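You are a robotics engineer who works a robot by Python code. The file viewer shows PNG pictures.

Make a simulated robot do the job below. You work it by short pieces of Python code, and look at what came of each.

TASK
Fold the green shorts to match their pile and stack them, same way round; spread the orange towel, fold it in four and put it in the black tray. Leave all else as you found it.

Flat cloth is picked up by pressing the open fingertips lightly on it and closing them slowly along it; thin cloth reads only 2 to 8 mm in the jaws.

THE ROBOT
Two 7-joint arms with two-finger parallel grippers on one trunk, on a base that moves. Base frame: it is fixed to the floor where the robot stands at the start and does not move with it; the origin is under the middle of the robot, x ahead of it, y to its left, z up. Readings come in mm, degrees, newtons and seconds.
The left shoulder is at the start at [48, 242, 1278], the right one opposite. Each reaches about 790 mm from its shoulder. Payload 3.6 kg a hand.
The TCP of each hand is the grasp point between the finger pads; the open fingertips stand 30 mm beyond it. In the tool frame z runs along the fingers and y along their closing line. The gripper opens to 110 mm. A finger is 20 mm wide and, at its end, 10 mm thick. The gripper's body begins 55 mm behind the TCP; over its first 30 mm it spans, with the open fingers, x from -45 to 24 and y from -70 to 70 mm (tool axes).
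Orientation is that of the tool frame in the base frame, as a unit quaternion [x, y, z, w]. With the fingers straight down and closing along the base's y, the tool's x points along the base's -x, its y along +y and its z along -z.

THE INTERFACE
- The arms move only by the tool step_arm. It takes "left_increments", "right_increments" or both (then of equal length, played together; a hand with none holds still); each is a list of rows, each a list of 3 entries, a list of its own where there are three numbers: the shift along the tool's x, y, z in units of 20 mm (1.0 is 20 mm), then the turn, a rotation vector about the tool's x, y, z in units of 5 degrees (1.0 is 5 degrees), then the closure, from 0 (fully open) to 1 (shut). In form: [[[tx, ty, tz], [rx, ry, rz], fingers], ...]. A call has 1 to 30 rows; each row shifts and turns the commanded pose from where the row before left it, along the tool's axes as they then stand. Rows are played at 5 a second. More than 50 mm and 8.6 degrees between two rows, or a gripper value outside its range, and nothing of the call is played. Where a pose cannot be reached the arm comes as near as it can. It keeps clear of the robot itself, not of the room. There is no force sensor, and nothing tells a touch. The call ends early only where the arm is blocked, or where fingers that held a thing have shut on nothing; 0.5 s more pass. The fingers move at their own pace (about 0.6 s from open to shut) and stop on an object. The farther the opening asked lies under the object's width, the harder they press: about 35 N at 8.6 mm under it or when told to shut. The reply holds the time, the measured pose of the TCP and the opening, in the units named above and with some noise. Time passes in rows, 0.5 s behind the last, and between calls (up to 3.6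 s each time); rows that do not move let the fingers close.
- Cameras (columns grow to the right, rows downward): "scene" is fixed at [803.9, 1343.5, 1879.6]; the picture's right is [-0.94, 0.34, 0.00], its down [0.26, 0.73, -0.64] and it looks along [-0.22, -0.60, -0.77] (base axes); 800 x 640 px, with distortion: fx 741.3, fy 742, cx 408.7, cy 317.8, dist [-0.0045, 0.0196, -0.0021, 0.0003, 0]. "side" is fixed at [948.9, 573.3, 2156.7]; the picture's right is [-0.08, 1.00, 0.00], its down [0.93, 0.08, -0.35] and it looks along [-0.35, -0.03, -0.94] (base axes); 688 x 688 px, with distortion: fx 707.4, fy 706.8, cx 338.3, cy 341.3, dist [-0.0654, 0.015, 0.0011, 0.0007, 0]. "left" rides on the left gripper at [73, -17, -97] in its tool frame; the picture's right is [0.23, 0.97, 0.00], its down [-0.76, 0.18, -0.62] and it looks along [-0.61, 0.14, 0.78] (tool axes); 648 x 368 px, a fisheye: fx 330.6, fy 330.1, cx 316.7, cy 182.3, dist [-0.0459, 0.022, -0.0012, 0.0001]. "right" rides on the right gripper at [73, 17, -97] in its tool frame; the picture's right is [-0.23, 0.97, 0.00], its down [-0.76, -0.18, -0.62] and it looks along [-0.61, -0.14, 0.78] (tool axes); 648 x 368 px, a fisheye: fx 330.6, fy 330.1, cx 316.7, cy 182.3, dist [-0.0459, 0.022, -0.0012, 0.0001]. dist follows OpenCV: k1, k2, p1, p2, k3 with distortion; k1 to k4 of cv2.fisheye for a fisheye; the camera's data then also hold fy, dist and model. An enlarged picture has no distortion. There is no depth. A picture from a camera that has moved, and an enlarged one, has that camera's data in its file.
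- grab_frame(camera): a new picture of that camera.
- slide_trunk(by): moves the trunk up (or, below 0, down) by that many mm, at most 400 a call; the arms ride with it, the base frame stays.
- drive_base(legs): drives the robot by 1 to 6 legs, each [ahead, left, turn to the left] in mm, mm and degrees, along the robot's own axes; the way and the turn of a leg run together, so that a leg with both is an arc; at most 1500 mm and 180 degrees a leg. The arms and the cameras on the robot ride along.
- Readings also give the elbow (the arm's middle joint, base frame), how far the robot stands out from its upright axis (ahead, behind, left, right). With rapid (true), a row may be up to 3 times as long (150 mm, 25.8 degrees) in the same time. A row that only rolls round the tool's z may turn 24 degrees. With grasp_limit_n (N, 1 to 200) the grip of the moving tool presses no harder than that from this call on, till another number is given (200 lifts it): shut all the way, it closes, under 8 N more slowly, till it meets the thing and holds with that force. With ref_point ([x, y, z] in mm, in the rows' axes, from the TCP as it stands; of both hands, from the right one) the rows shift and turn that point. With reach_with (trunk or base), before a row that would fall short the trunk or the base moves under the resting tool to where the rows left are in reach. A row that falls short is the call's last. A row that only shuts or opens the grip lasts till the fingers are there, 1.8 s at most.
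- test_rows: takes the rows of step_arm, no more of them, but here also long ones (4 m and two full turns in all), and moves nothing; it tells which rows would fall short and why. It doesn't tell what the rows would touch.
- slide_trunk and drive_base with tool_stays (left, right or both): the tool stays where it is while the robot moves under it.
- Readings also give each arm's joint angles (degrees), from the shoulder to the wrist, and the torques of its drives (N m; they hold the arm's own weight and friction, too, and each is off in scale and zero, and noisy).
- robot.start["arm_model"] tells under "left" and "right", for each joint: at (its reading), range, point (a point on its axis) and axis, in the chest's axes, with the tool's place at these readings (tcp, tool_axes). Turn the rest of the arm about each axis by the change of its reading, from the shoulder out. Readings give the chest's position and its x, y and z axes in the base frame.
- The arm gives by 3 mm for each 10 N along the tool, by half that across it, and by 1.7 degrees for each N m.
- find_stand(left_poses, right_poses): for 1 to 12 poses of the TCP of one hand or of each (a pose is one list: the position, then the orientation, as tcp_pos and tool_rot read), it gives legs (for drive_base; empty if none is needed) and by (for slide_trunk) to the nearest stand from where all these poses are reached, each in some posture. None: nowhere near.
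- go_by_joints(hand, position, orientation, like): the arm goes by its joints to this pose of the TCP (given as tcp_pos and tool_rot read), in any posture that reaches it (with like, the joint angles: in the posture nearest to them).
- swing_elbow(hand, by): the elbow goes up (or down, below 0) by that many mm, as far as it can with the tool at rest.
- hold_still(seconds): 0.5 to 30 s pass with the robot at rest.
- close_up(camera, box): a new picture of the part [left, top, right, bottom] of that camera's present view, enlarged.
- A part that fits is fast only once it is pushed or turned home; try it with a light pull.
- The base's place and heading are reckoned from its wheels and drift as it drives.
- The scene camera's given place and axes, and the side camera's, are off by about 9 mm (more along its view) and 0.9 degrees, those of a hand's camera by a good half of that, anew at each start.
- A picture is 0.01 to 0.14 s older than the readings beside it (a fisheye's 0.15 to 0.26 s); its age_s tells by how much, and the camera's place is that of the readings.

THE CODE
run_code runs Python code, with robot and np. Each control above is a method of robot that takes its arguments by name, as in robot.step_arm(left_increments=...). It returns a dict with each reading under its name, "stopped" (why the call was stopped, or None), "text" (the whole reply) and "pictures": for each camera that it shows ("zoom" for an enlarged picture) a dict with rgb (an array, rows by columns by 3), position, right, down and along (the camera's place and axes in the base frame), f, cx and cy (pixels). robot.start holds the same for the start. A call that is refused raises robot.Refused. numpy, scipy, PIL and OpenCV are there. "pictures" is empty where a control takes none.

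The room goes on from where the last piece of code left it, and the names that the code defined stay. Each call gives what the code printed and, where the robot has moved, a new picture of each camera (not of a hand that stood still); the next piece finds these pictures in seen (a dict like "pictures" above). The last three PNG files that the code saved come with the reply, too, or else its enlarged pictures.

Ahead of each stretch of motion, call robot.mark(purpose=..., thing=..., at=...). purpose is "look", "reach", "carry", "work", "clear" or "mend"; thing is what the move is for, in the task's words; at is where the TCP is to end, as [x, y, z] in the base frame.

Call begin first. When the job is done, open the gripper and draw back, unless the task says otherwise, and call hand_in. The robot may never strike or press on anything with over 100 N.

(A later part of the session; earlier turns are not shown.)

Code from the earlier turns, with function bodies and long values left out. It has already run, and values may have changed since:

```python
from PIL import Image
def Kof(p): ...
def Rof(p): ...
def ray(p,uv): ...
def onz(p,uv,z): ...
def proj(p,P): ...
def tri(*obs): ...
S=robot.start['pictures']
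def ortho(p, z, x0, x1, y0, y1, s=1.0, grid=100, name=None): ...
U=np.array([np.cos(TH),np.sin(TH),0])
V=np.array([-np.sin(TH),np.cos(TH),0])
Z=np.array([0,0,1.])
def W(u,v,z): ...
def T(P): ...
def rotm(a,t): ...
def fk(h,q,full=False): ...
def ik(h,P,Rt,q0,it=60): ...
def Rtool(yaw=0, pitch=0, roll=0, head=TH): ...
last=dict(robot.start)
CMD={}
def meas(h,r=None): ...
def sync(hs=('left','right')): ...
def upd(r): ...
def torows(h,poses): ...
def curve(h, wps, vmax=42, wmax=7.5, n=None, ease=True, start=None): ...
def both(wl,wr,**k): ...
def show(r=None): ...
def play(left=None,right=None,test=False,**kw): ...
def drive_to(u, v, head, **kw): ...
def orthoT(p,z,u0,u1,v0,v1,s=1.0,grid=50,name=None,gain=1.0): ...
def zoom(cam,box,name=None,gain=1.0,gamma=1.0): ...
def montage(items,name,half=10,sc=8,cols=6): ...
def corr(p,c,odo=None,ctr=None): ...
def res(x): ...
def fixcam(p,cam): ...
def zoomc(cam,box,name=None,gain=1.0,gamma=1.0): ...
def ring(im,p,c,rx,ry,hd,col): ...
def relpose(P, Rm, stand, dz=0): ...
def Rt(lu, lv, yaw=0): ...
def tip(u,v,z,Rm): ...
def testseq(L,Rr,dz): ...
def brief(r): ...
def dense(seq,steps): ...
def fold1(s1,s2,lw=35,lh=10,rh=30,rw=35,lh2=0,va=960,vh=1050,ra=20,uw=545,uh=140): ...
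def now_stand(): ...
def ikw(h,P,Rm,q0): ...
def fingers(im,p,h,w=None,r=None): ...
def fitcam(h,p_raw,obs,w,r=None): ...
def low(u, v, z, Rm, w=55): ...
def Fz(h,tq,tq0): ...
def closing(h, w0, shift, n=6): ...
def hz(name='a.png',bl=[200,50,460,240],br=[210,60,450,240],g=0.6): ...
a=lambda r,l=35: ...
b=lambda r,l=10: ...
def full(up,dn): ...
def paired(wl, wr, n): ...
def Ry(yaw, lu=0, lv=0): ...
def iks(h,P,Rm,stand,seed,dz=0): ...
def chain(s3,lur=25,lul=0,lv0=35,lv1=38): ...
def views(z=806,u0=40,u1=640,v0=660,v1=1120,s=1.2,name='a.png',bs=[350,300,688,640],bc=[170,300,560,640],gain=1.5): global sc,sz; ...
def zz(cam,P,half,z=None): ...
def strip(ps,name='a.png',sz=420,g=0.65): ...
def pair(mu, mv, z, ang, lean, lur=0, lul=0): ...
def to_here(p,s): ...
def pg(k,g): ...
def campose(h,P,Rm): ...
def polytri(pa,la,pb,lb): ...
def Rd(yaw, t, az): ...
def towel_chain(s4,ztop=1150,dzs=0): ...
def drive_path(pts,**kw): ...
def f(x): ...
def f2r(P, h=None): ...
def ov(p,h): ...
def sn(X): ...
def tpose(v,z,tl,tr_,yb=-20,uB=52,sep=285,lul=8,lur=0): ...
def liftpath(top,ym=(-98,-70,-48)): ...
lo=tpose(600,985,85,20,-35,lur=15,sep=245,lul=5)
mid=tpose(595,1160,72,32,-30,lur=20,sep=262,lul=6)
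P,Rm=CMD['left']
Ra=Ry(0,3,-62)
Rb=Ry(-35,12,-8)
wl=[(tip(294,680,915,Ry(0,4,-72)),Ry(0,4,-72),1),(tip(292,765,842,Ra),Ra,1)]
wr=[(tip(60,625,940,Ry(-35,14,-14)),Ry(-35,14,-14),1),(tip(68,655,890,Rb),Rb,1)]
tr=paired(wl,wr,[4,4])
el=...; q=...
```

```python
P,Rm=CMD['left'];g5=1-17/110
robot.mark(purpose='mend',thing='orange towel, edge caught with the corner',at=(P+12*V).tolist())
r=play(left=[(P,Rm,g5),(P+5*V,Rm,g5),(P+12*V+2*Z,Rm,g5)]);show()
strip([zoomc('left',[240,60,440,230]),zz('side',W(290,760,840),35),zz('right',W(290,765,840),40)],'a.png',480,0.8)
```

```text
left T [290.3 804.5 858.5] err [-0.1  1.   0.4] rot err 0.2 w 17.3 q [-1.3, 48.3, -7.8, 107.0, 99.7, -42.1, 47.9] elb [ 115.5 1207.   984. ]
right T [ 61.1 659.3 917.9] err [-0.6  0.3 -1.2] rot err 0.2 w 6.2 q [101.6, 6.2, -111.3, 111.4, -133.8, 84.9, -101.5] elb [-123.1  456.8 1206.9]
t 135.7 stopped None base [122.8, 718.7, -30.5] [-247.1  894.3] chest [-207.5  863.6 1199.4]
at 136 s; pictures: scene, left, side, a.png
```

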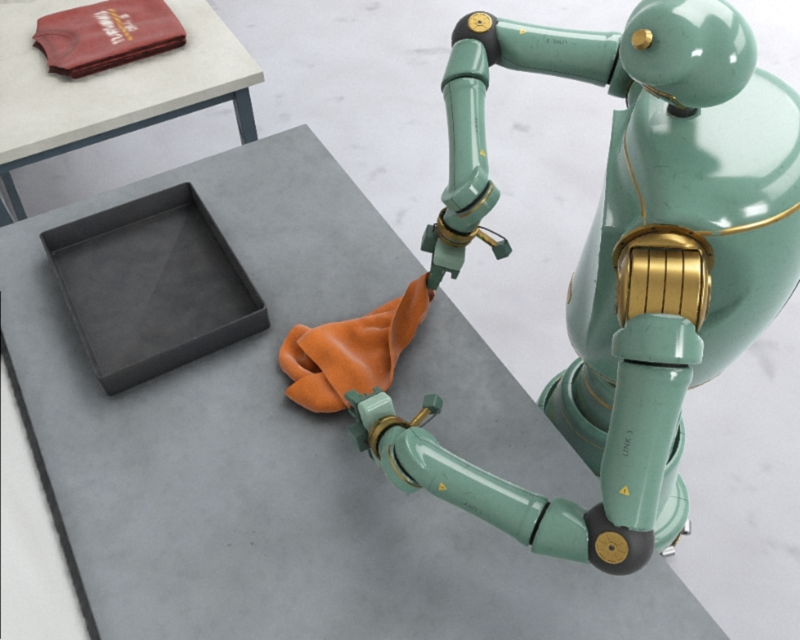

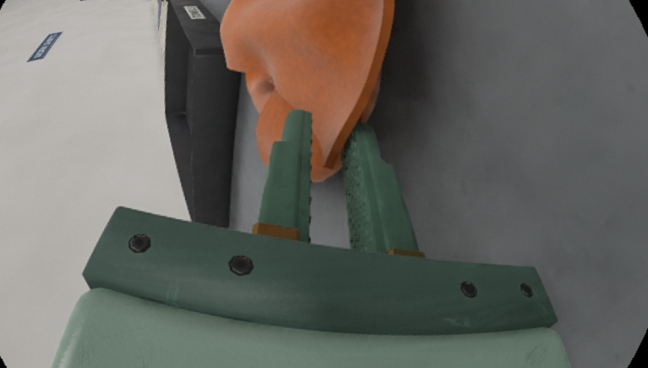

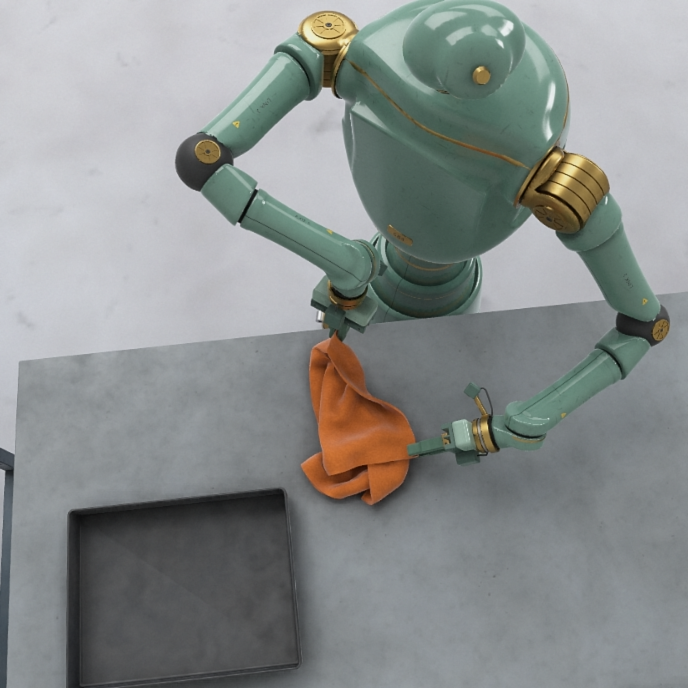

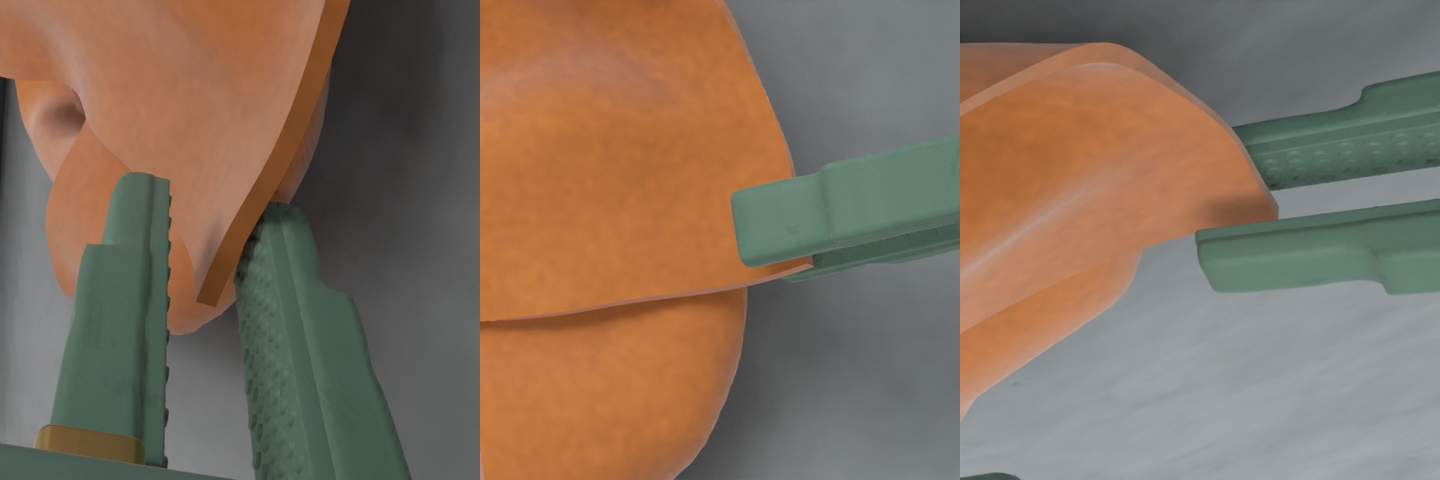

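```python
P,Rm=CMD['left']
r=play(left=[(P-2*V+3*Z-1*U,Rm,g5),(P-4*V+5*Z-2*U,Rm,1.0),(P-4*V+5*Z-2*U,Rm,1.0),(P-4*V+5*Z-2*U,Rm,1.0)]);show()
strip([zoomc('left',[240,60,440,230]),zz('side',W(290,760,840),35),zz('right',W(290,765,840),40)],'a.png',480,0.8)
```

```text
left T [288.6 800.  863.6] err [0.1 0.6 0.5] rot err 0.1 w 2.7 q [-0.5, 48.6, -8.4, 107.9, 98.2, -41.9, 50.2] elb [ 118.5 1206.5  985.9]
right T [ 61.2 659.2 917.9] err [-0.6  0.1 -1.2] rot err 0.2 w 6.2 q [101.6, 6.2, -111.3, 111.4, -133.8, 84.9, -101.4] elb [-123.1  456.8 1206.9]
t 136.8 stopped None base [122.8, 718.6, -30.5] [-247.1  894.2] chest [-207.5  863.4 1199.4]
at 137 s; pictures: scene, left, side, a.png
```

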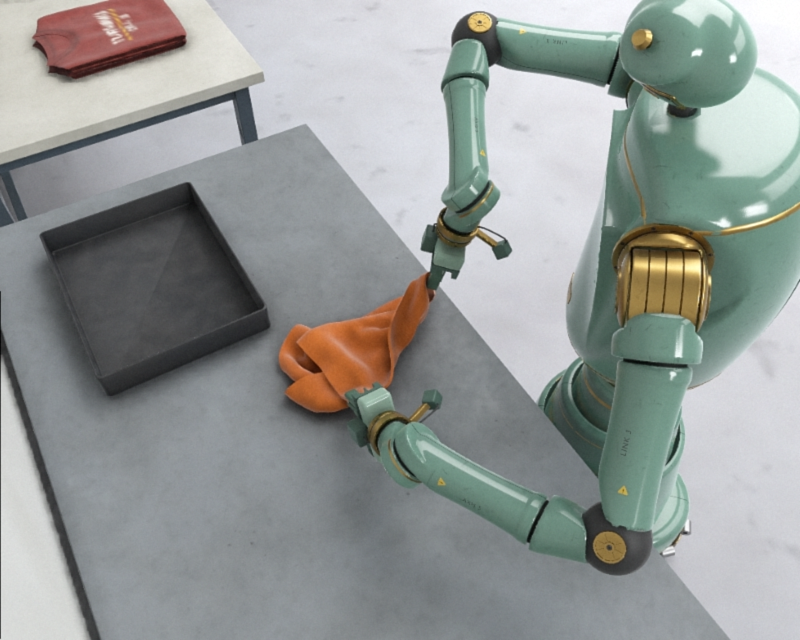

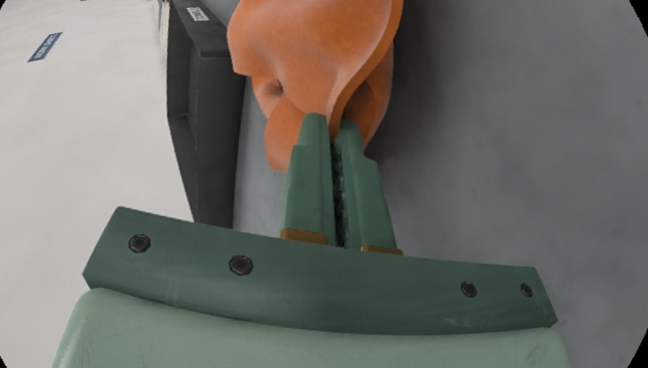

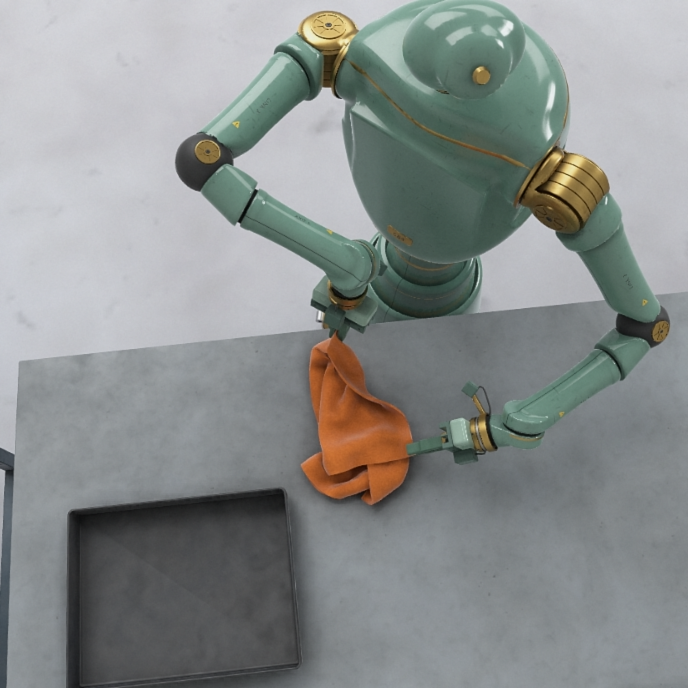

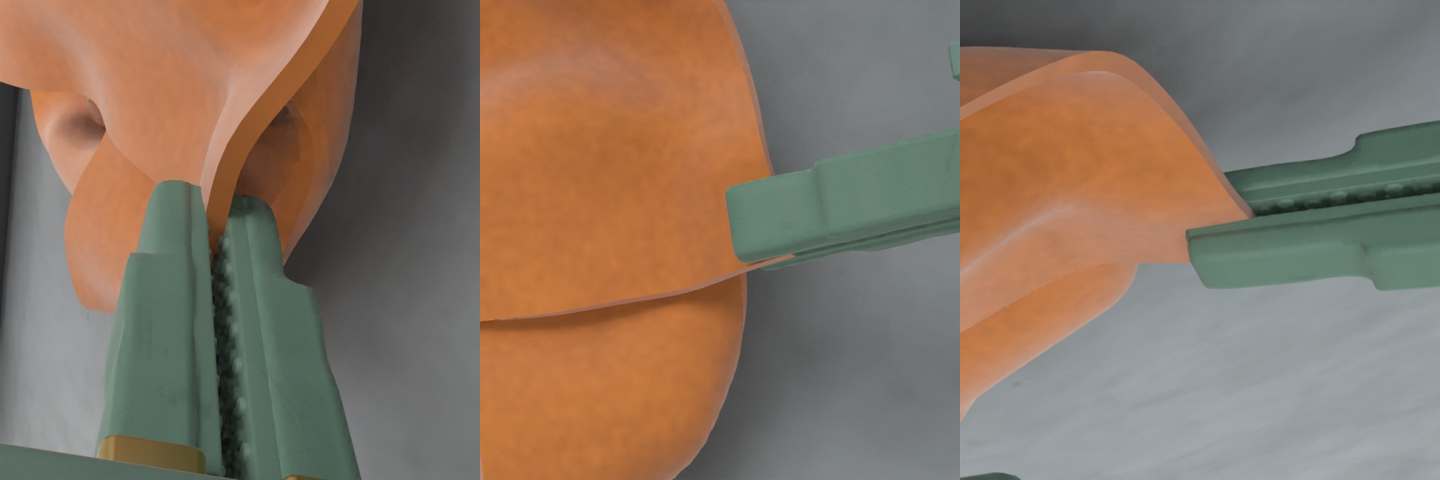

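```python
top=tpose(610,1345,60,45,-25,lur=25,sep=280)
wl=[(tip(296,720,930,Ry(0,4,-58)),Ry(0,4,-58),1),(tip(315,650,1130,Ry(0,6,-55)),Ry(0,6,-55),1),top[0]]
wr=[(tip(62,640,960,Ry(-35,14,-14)),Ry(-35,14,-14),1),(tip(55,618,1135,Ry(-30,20,-30)),Ry(-30,20,-30),1),top[1]]
tr=paired(wl,wr,[4,7,7])
if brief(play(test=True,**tr)).startswith('OK'):
    robot.mark(purpose='work',thing='orange towel, lift and spread',at=top[0][0].tolist())
    r=play(**tr);show()
    strip([zz('scene',W(190,610,1080),190),zz('side',W(190,610,1080),190)],'a.png',560,0.85)
```

```text
every row is in reach
left T [ 328.4  636.8 1360.3] err [0.6 1.1 0.4] rot err 0.5 w 2.7 q [97.8, 32.9, -34.8, 85.5, 106.3, -102.3, 123.1] elb [ 273.   968.7 1219.9]
right T [  39.3  629.4 1362.7] err [-0.   0.1 -1.5] rot err 0.1 w 6.2 q [164.2, 8.4, -98.8, 99.6, -111.9, 113.7, -161.1] elb [-267.9  570.6 1482. ]
t 141.1 stopped None base [122.8, 718.7, -30.5] [-247.1  894.3] chest [-207.3  863.3 1199.2]
at 142 s; pictures: scene, right, left, side, a.png
```

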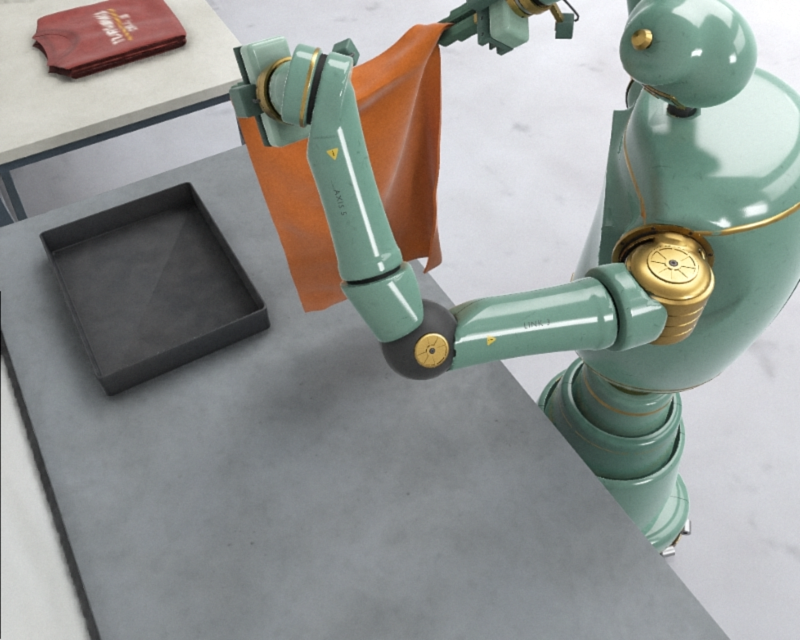

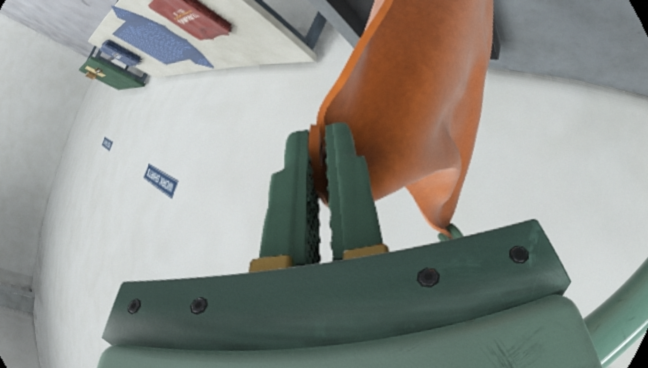

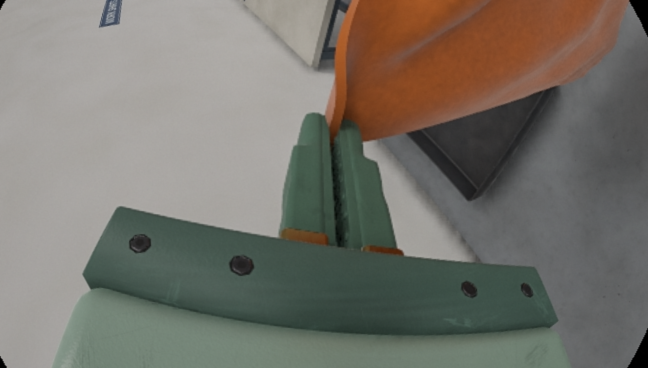

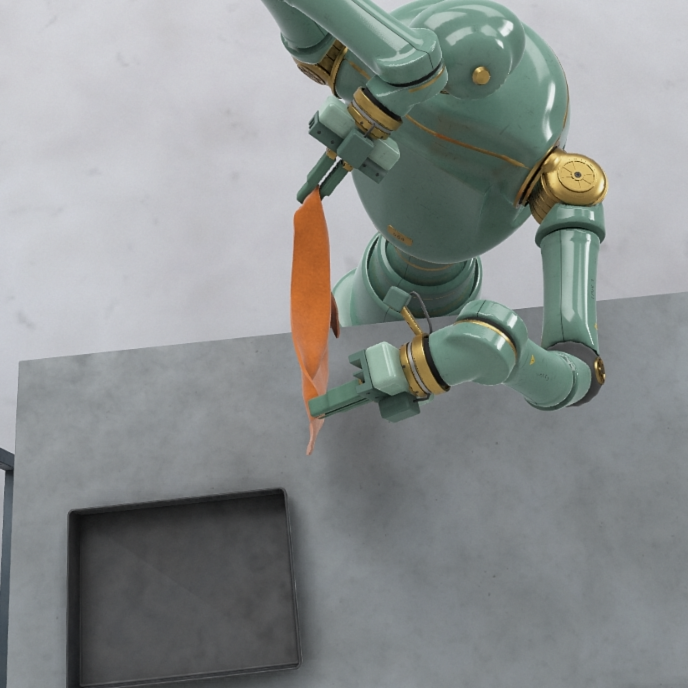

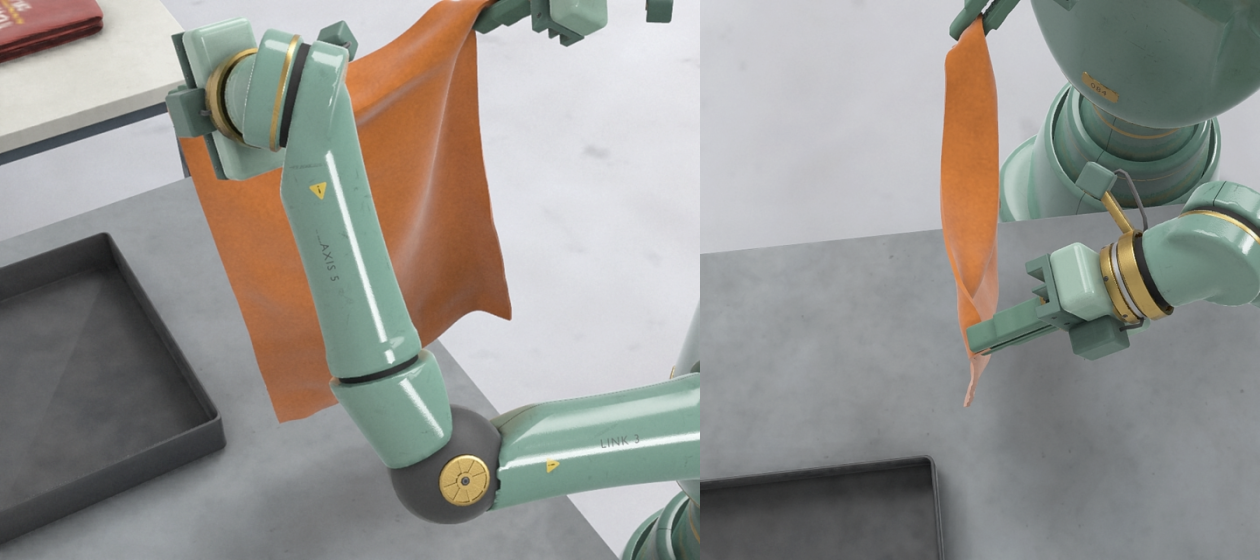

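```python
ps=fixcam(S['scene'],'scene');pd=fixcam(S['side'],'side')
for nm,u1,u2 in (('far bottom',(305,311),(309,455)),('near bottom',(440,262),(337,338))):
    X,e=tri((ps,u1),(pd,u2));print(nm,T(X),e)
strip([zoomc('scene',[390,210,460,290]),zoomc('scene',[390,0,470,80]),zoomc('side',[280,170,360,350])],'a.png',400,0.85)
```

```text
far bottom [286.  581.6 867. ] [0.2, 0.2]
near bottom [ 70.1 650.1 936.3] [17.0, 17.0]
at 146 s; pictures: a.png
```

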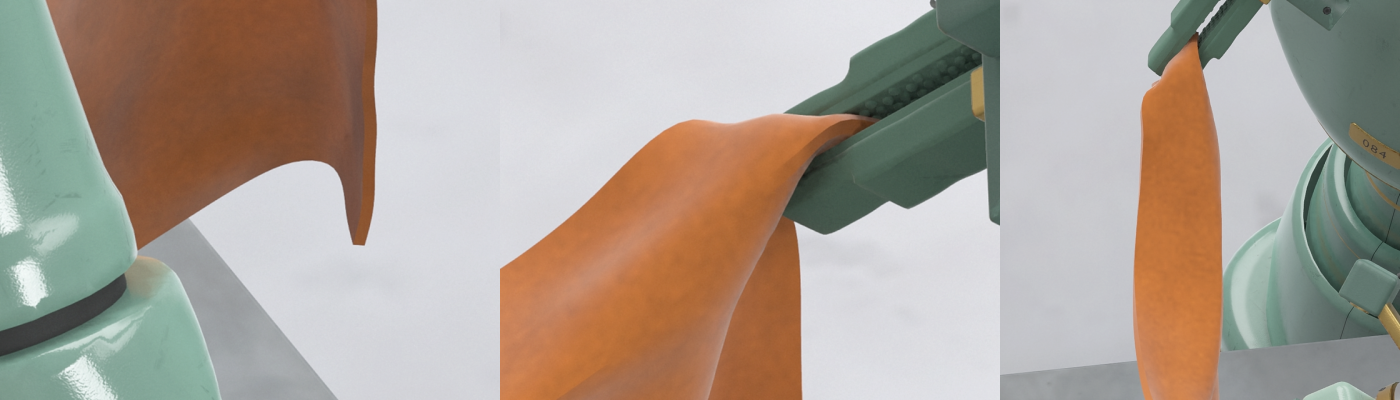

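```python
s4=now_stand()
def lay_chain(head,ur,v1,v2,yb0,lur0,tr0):
    sa=(ur,v1,head);sb=(ur,v2,head)
    ks=[(top,s4),(top,sa),(tpose(615,1310,58,tr0,yb0,lur=lur0,sep=294),sa),(tpose(740,1180,52,30,5,lur=5,sep=294),sa),(tpose(865,1060,45,15,10,lur=0,sep=294),sa),(tpose(865,1060,45,15,10,lur=0,sep=294),sb),(tpose(1000,930,42,20,10,lur=0,sep=294),sb),(tpose(1130,822,40,20,10,lur=0,sep=294),sb)]
    st=[4,3,3,3,4,3,3]
    return dense([(k[0][0],k[0][1],s) for k,s in ks],st),dense([(k[1][0],k[1][1],s) for k,s in ks],st)
for head,ur,v1 in ((-42,-240,1100),(-35,-225,1080),(-48,-235,1110)):
  for yb0,lur0,tr0 in ((0,10,45),(-10,5,45),(0,10,60),(5,20,50)):
    L_,R_=lay_chain(head,ur,v1,v1+260,yb0,lur0,tr0)
    t=testseq(L_,R_,0);print(head,ur,v1,yb0,lur0,tr0,brief(t))
```

```text
-42 -240 1100 0 10 45 r:row 6, 7, 8, 9, 10, 11, 12, 16, 17, 18, 19, 20 (row 6: joint 1, 7 at its en
-42 -240 1100 -10 5 45 r:row 6, 7, 8, 9, 10, 11, 12, 16, 17, 18, 19, 20 (row 6: joint 1, 7 at its en
-42 -240 1100 0 10 60 r:row 6, 7, 8, 9, 10, 11, 12, 16, 17, 18, 19, 20 (row 6: joint 1, 7 at its en
-42 -240 1100 5 20 50 r:row 6, 7, 8, 9, 10, 11, 12, 16, 17, 18, 19, 20 (row 6: joint 1, 7 at its en
-35 -225 1080 0 10 45 l:row 5, 6, 7 (row 5: the arm is stretched; short by 8.0 mm and 0.0 degrees;  | r:row 6, 7, 8, 9, 10, 11, 17, 18, 19 (row 6: joint 1, 7 at its end (1 is at t
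-35 -225 1080 -10 5 45 l:row 5, 6 (row 5: the arm is stretched; short by 8.0 mm and 0.0 degrees; ano | r:row 6, 7, 8, 9, 10, 11, 17, 18, 19 (row 6: joint 1, 7 at its end (1 is at t
-35 -225 1080 0 10 60 l:row 5, 6, 7 (row 5: the arm is stretched; short by 8.0 mm and 0.0 degrees;  | r:row 6, 7, 8, 9, 10, 11, 17, 18, 19 (row 6: joint 1, 7 at its end (1 is at t
-35 -225 1080 5 20 50 l:row 5, 6, 7 (row 5: the arm is stretched; short by 8.0 mm and 0.0 degrees;  | r:row 6, 7, 8, 9, 10, 11, 17, 18, 19 (row 6: joint 1, 7 at its end (1 is at t
-48 -235 1110 0 10 45 r:row 6, 7, 8, 9, 10, 11, 12, 13, 15, 16, 17, 18, 19, 20 (row 6: joint 1, 7 a
-48 -235 1110 -10 5 45 r:row 6, 7, 8, 9, 10, 11, 12, 13, 15, 16, 17, 18, 19, 20 (row 6: joint 1, 7 a
-48 -235 1110 0 10 60 r:row 6, 7, 8, 9, 10, 11, 12, 13, 15, 16, 17, 18, 19, 20 (row 6: joint 1, 7 a
-48 -235 1110 5 20 50 r:row 6, 7, 8, 9, 10, 11, 12, 13, 15, 16, 17, 18, 19, 20 (row 6: joint 1, 7 a
at 146 s; pictures: scene, side
```

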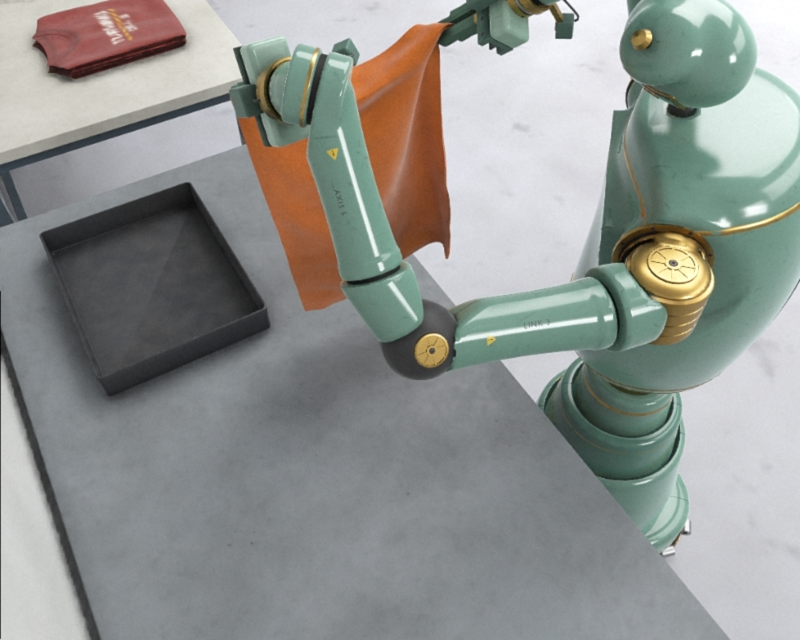

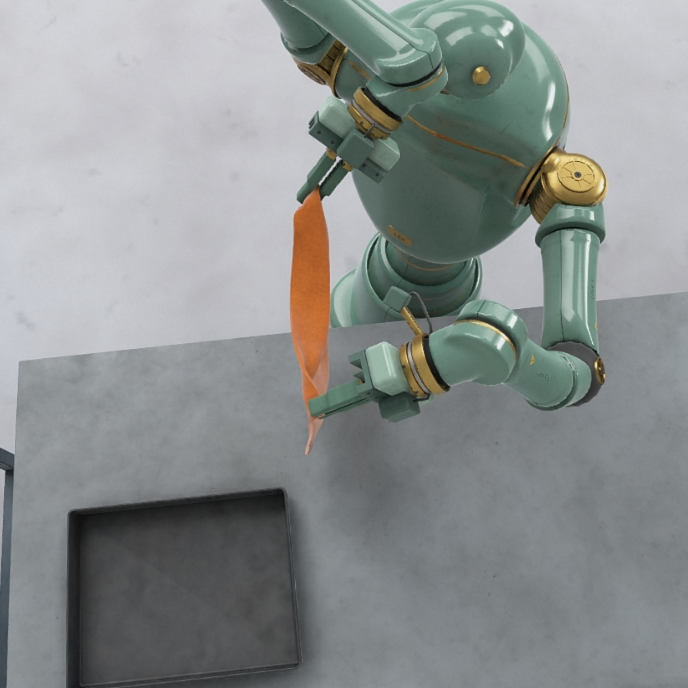

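```python
def lay_keys(ys,lurs,trs):
    return [tpose(618,1305,58,trs[0],ys[0],lur=lurs[0],sep=292,uB=58),tpose(740,1180,52,trs[1],ys[1],lur=lurs[1],sep=292,uB=58),tpose(860,1062,45,trs[2],ys[2],lur=lurs[2],sep=292,uB=58),tpose(995,930,42,trs[3],ys[3],lur=lurs[3],sep=292,uB=58),tpose(1125,822,40,trs[4],ys[4],lur=lurs[4],sep=292,uB=58)]
def lay_chain(head,ur,v1,v2,K):
    sa=(ur,v1,head);sb=(ur,v2,head)
    ks=[(top,s4),(top,sa),(K[0],sa),(K[1],sa),(K[2],sa),(K[2],sb),(K[3],sb),(K[4],sb)]
    st=[4,3,3,3,4,3,3]
    return dense([(k[0][0],k[0][1],s) for k,s in ks],st),dense([(k[1][0],k[1][1],s) for k,s in ks],st)
for head,ur,v1 in ((-42,-235,1090),(-37,-225,1070)):
  for ys,lurs,trs in (((-25,-22,-20,-15,-5),(20,15,10,5,0),(45,32,20,20,20)),((-28,-25,-22,-15,-5),(15,10,5,5,0),(45,32,20,20,20)),((-20,-15,-12,-8,0),(25,20,15,10,5),(45,32,20,20,20))):
    L_,R_=lay_chain(head,ur,v1,v1+260,lay_keys(ys,lurs,trs))
    t=testseq(L_,R_,0);print(head,ur,v1,ys,lurs,brief(t))
```

```text
-42 -235 1090 (-25, -22, -20, -15, -5) (20, 15, 10, 5, 0) OK every row is in reach
-42 -235 1090 (-28, -25, -22, -15, -5) (15, 10, 5, 5, 0) OK every row is in reach
-42 -235 1090 (-20, -15, -12, -8, 0) (25, 20, 15, 10, 5) OK every row is in reach
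-37 -225 1070 (-25, -22, -20, -15, -5) (20, 15, 10, 5, 0) OK every row is in reach
-37 -225 1070 (-28, -25, -22, -15, -5) (15, 10, 5, 5, 0) OK every row is in reach
-37 -225 1070 (-20, -15, -12, -8, 0) (25, 20, 15, 10, 5) OK every row is in reach
at 146 s; pictures: scene, side
```

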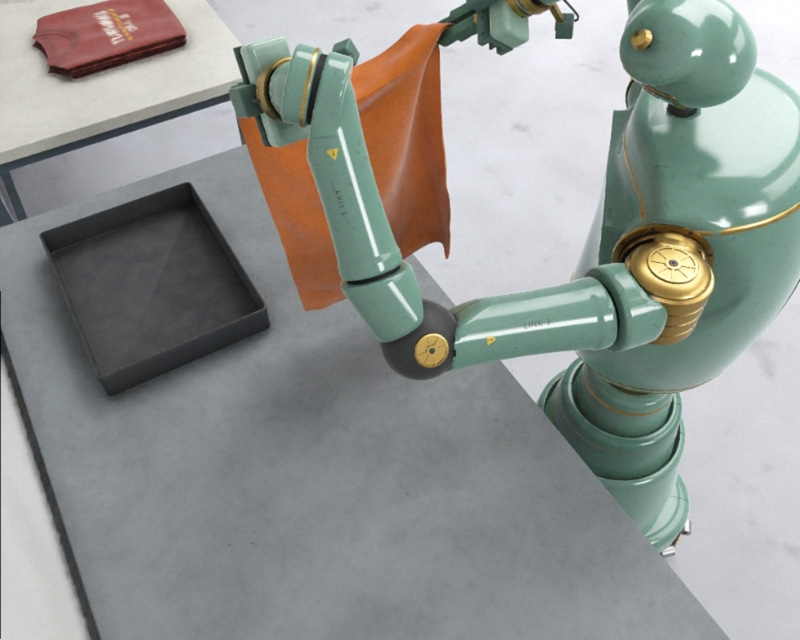

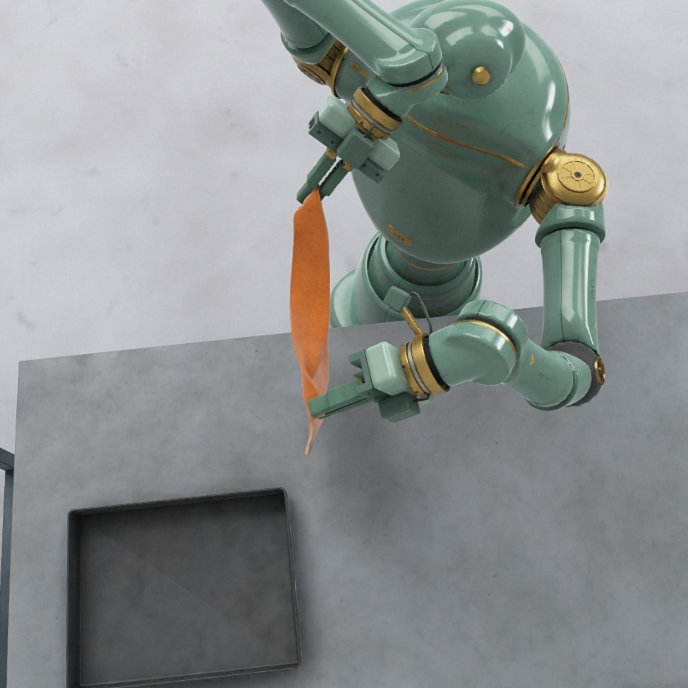

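```python
def tp(v,z,tl,tr_,yb,lur,dz=-35,dv=0,uB=62,sep=289):
    Ra=Ry(0,8,-tl);Rb=Ry(yb,lur,-tr_)
    return (tip(uB+sep,v,z,Ra),Ra,1),(tip(uB,v+dv,z+dz,Rb),Rb,1)
K=[tp(618,1300,58,45,-22,18),tp(742,1182,52,32,-17,14),tp(865,1068,45,20,-13,10),tp(1000,935,42,20,-8,6,-32,-3),tp(1130,818,40,20,0,0,-2,-38)]
t=testseq(*lay_chain(-42,-235,1090,1350,K),0);print(brief(t))
if brief(t).startswith('OK'):
    robot.mark(purpose='work',thing='orange towel, spread on the table',at=K[2][0][0].tolist())
    r=drive_to(-235,1090,-42,tool_stays='both');show()
    tr=paired([k_[0] for k_ in K[:3]],[k_[1] for k_ in K[:3]],[4,6,6])
    if not r['stopped'] and brief(play(test=True,**tr)).startswith('OK'):
        r=play(**tr);show()
```

```text
OK every row is in reach
leg [-121.3  154.1   -0.5]
left T [ 331.   635.6 1359.7] err [0. 0. 0.] rot err 0.0 w 2.7 q [111.7, 0.1, -39.4, 32.9, 86.2, -80.8, 97.5] elb [ 190.6 1012.1 1294.1]
right T [  41.8  627.8 1363.1] err [0. 0. 0.] rot err 0.0 w 6.2 q [162.2, 27.2, -117.5, 99.3, -111.7, 93.9, -172.9] elb [-319.3  683.6 1452.1]
t 150.2 stopped None base [97.7, 913.9, -31.0] [-234.5 1090.7] chest [-194.2 1056.7 1199.5]
every row is in reach
left T [ 345.3  885.9 1089.1] err [-1.5 -0.1  0.1] rot err 0.2 w 2.7 q [61.6, 50.7, -36.5, 109.4, 94.8, -87.3, 114.3] elb [ 272.1 1273.6 1090.9]
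right T [  55.8  875.1 1060.8] err [-1.  0.  0.] rot err 0.2 w 6.2 q [131.9, -2.8, -107.4, 114.5, -108.4, 90.3, -125.3] elb [-117.4  721.5 1363.8]
t 154.5 stopped None base [97.7, 913.9, -31.0] [-234.5 1090.7] chest [-194.7 1056.8 1199.5]
at 155 s; pictures: scene, right, left, side
```

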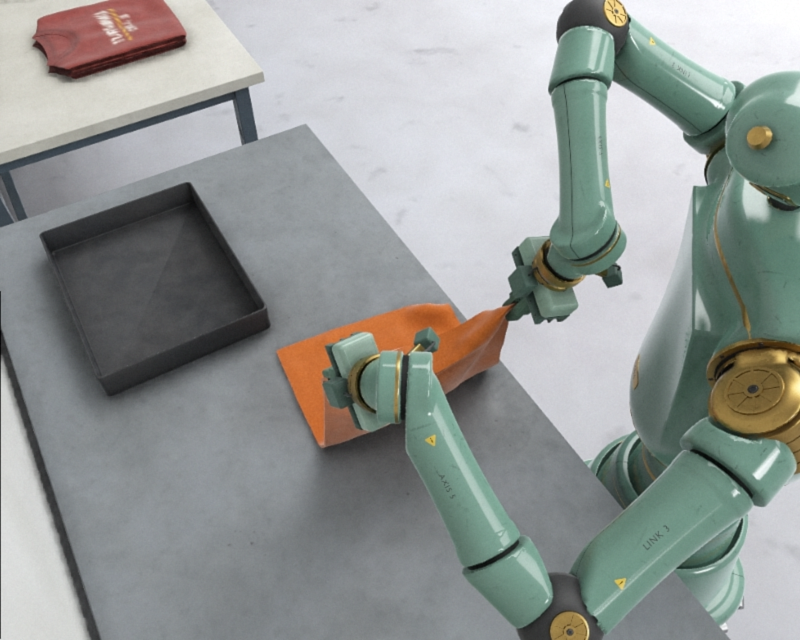

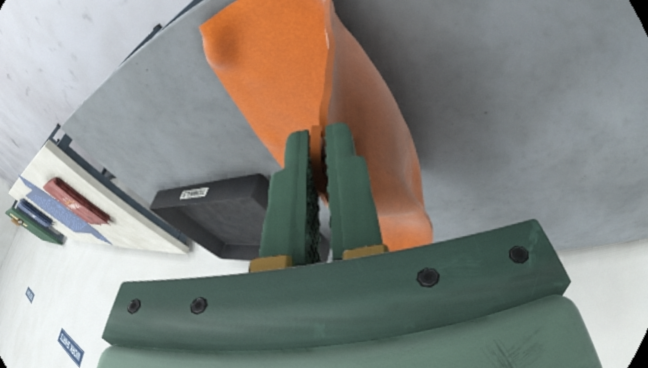

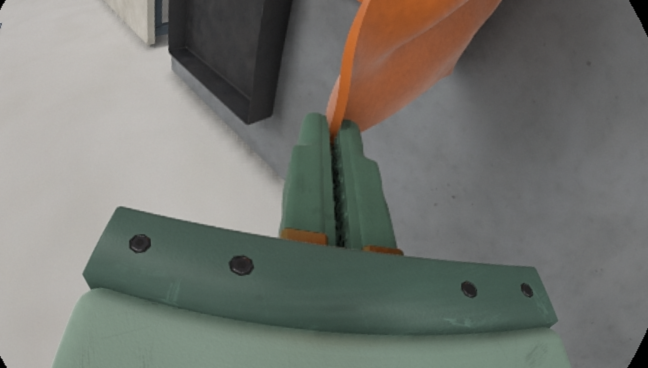

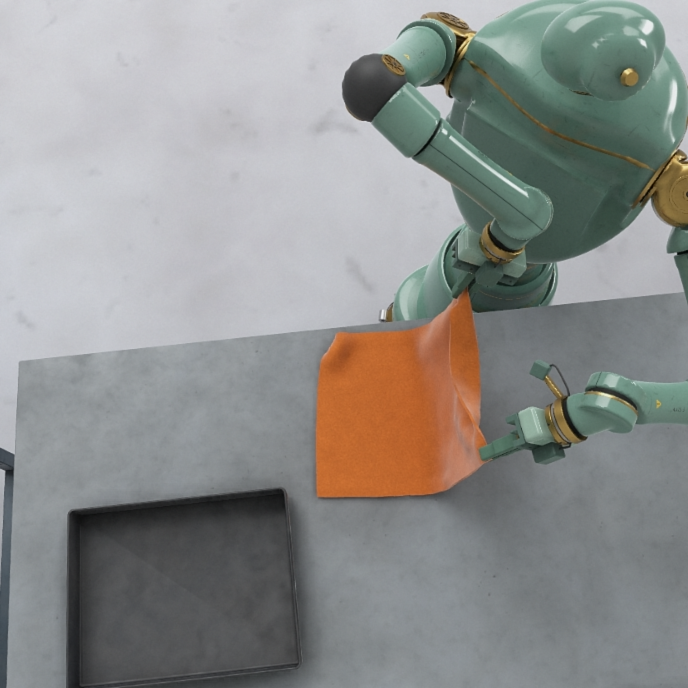

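```python
strip([zoomc('side',[305,315,375,385]),zoomc('scene',[395,280,475,344]),zoomc('right',[180,0,280,90])],'a.png',380,0.85)
Image.fromarray(orthoT(zoomc('side',[290,280,530,520]),803,-30,420,550,1000,1.2)).save('b.png')
```

```text
at 155 s; pictures: a.png, b.png
```

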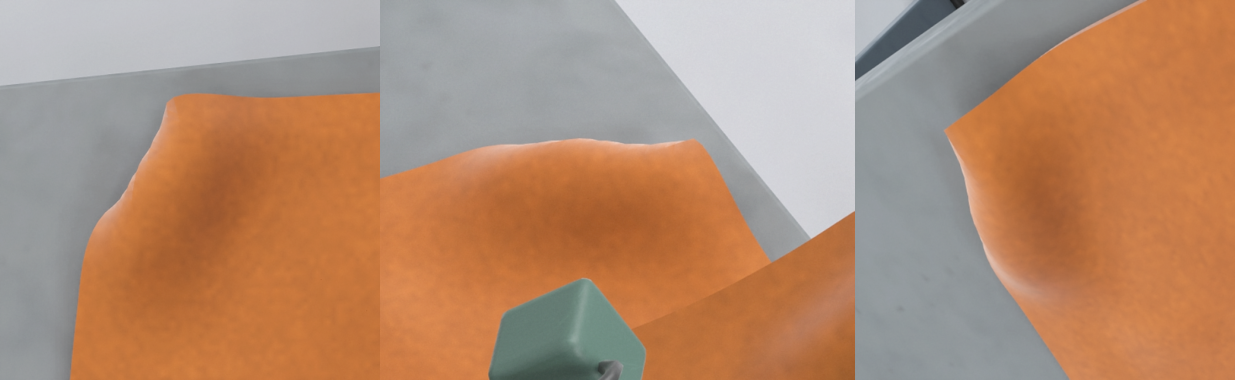

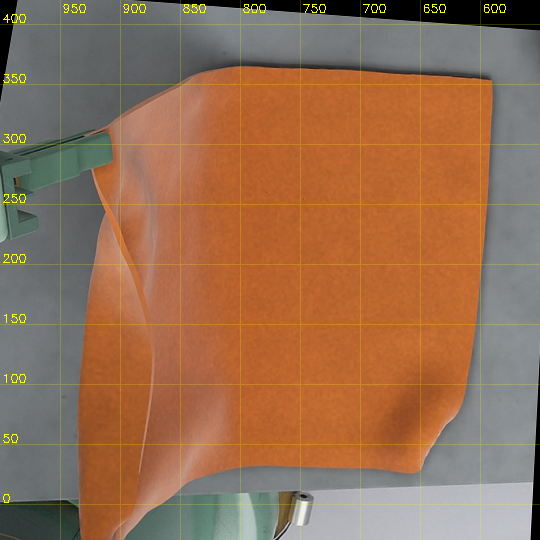

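```python
robot.mark(purpose='work',thing='orange towel, spread on the table',at=K[4][0][0].tolist())
r=drive_to(-235,1350,-42,tool_stays='both');show()
K[3]=tp(995,935,42,20,-8,6,-32,-3,uB=66);K[4]=tp(1120,820,42,22,0,0,-2,-36,uB=70)
tr=paired([k_[0] for k_ in K[3:]],[k_[1] for k_ in K[3:]],[6,6])
if not r['stopped'] and brief(play(test=True,**tr)).startswith('OK'):
    r=play(**tr);show()
    Image.fromarray(orthoT(zoomc('side',[290,250,640,600]),803,-30,420,550,1250,1.2)).save('b.png')
```

```text
leg [-173.9  192.4    0. ]
left T [ 346.6  887.2 1089.4] err [0. 0. 0.] rot err 0.0 w 2.7 q [85.1, 4.0, -46.4, 45.9, 75.7, -74.9, 95.8] elb [ 209.7 1277.4 1148. ]
right T [  56.5  874.8 1060.5] err [0. 0. 0.] rot err 0.0 w 6.2 q [130.3, 27.5, -124.6, 105.2, -111.8, 79.1, -159.7] elb [-236.7  863.  1338.1]
t 161.3 stopped None base [49.9, 1167.5, -30.6] [-233.  1348.7] chest [-197.4 1314.8 1199.8]
every row is in reach
left T [ 354.1 1139.7  842.2] err [-0.8 -0.2  0.1] rot err 0.2 w 2.7 q [39.1, 42.3, -42.3, 90.5, 71.3, -55.9, 87.5] elb [ 216.5 1532.9 1000. ]
right T [  70.2 1095.1  845.2] err [ 0.2 -0.1 -0.6] rot err 0.1 w 6.2 q [101.8, -11.0, -127.7, 94.3, -123.7, 84.6, -137.5] elb [ -62.7  981.9 1200.9]
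t 164.9 stopped None base [49.9, 1167.4, -30.6] [-233.  1348.6] chest [-197.2 1315.1 1200.1]
at 165 s; pictures: scene, right, left, side, b.png
```

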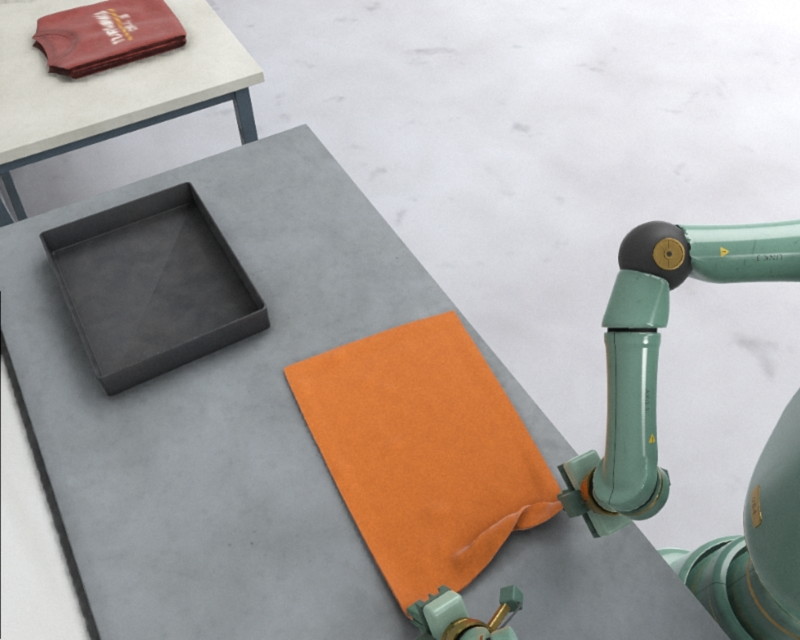

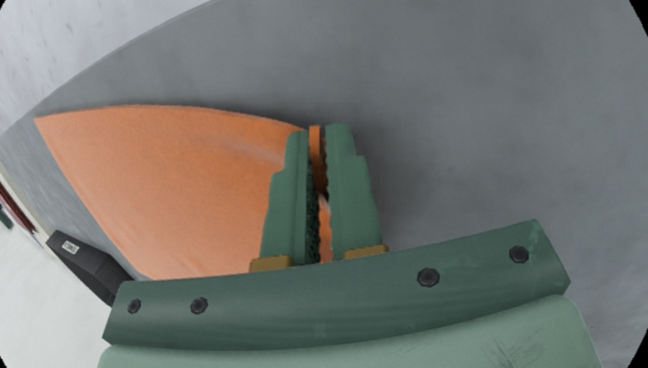

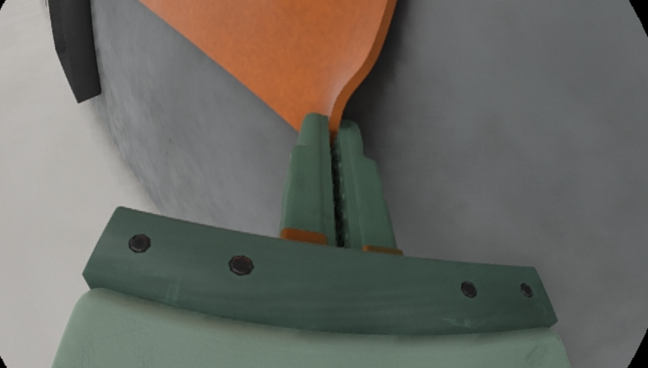

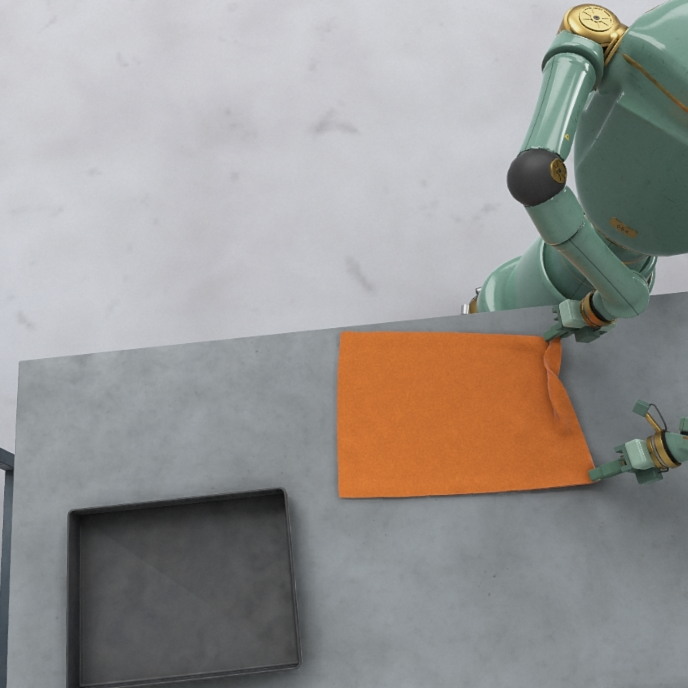

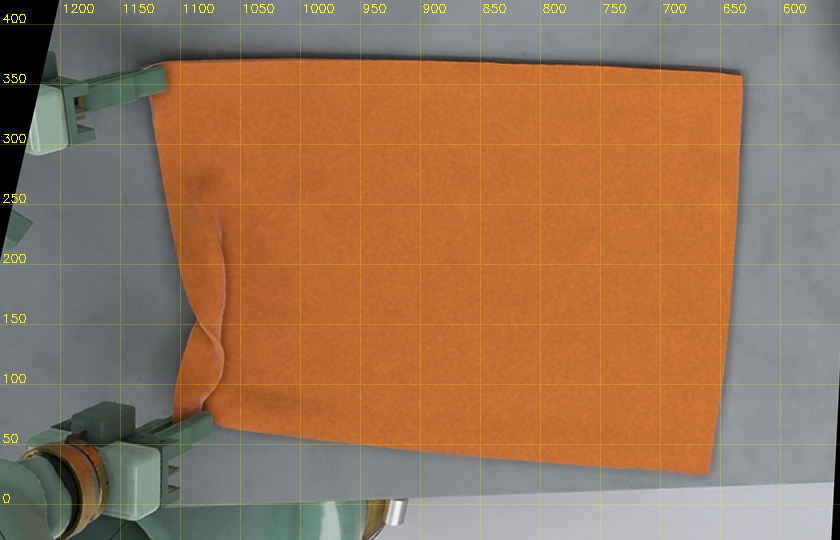

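```python
def fin(u,v,z,Rm,w,s):
    # TCP such that the pad edge of finger s (+1/-1 along tool y) is at u,v,z
    return W(u,v,z)-30*Rm[:,2]-s*w/2*Rm[:,1]
R1=Ry(5,0,-8);R2=Ry(10,0,4);R3=Ry(15,0,8)
wr=[(tip(70,1085,811,R1),R1,1),(fin(72,1078,806,R2,50,-1),R2,1-50/110),(fin(72,1100,805.5,R3,80,-1),R3,1-80/110),(fin(66,1150,805.5,R3,80,-1),R3,1-80/110)]
tr=curve('right',wr,vmax=14,wmax=5)
if brief(play(right=tr,test=True)).startswith('OK'):
    robot.mark(purpose='work',thing='orange towel, smooth the corner',at=wr[-1][0].tolist())
    r=play(right=tr);show()
    Image.fromarray(orthoT(zoomc('side',[290,250,640,600]),803,-30,420,550,1250,1.2)).save('b.png')
```

```text
every row is in reach
left T [ 354.  1139.5  842.5] err [-0.8 -0.4  0.4] rot err 0.2 w 2.7 q [39.2, 42.3, -42.3, 90.5, 71.3, -55.9, 87.5] elb [ 216.3 1532.  1000. ]
right T [  56.  1183.1  840.4] err [ 0.3 -1.  -0.2] rot err 0.4 w 80.3 q [93.0, -1.6, -117.1, 98.9, -113.6, 67.2, -152.9] elb [ -89.8  942.7 1158. ]
t 168.3 stopped None base [49.9, 1167.4, -30.6] [-233.  1348.6] chest [-197.3 1315.2 1200.1]
at 168 s; pictures: scene, right, side, b.png
```

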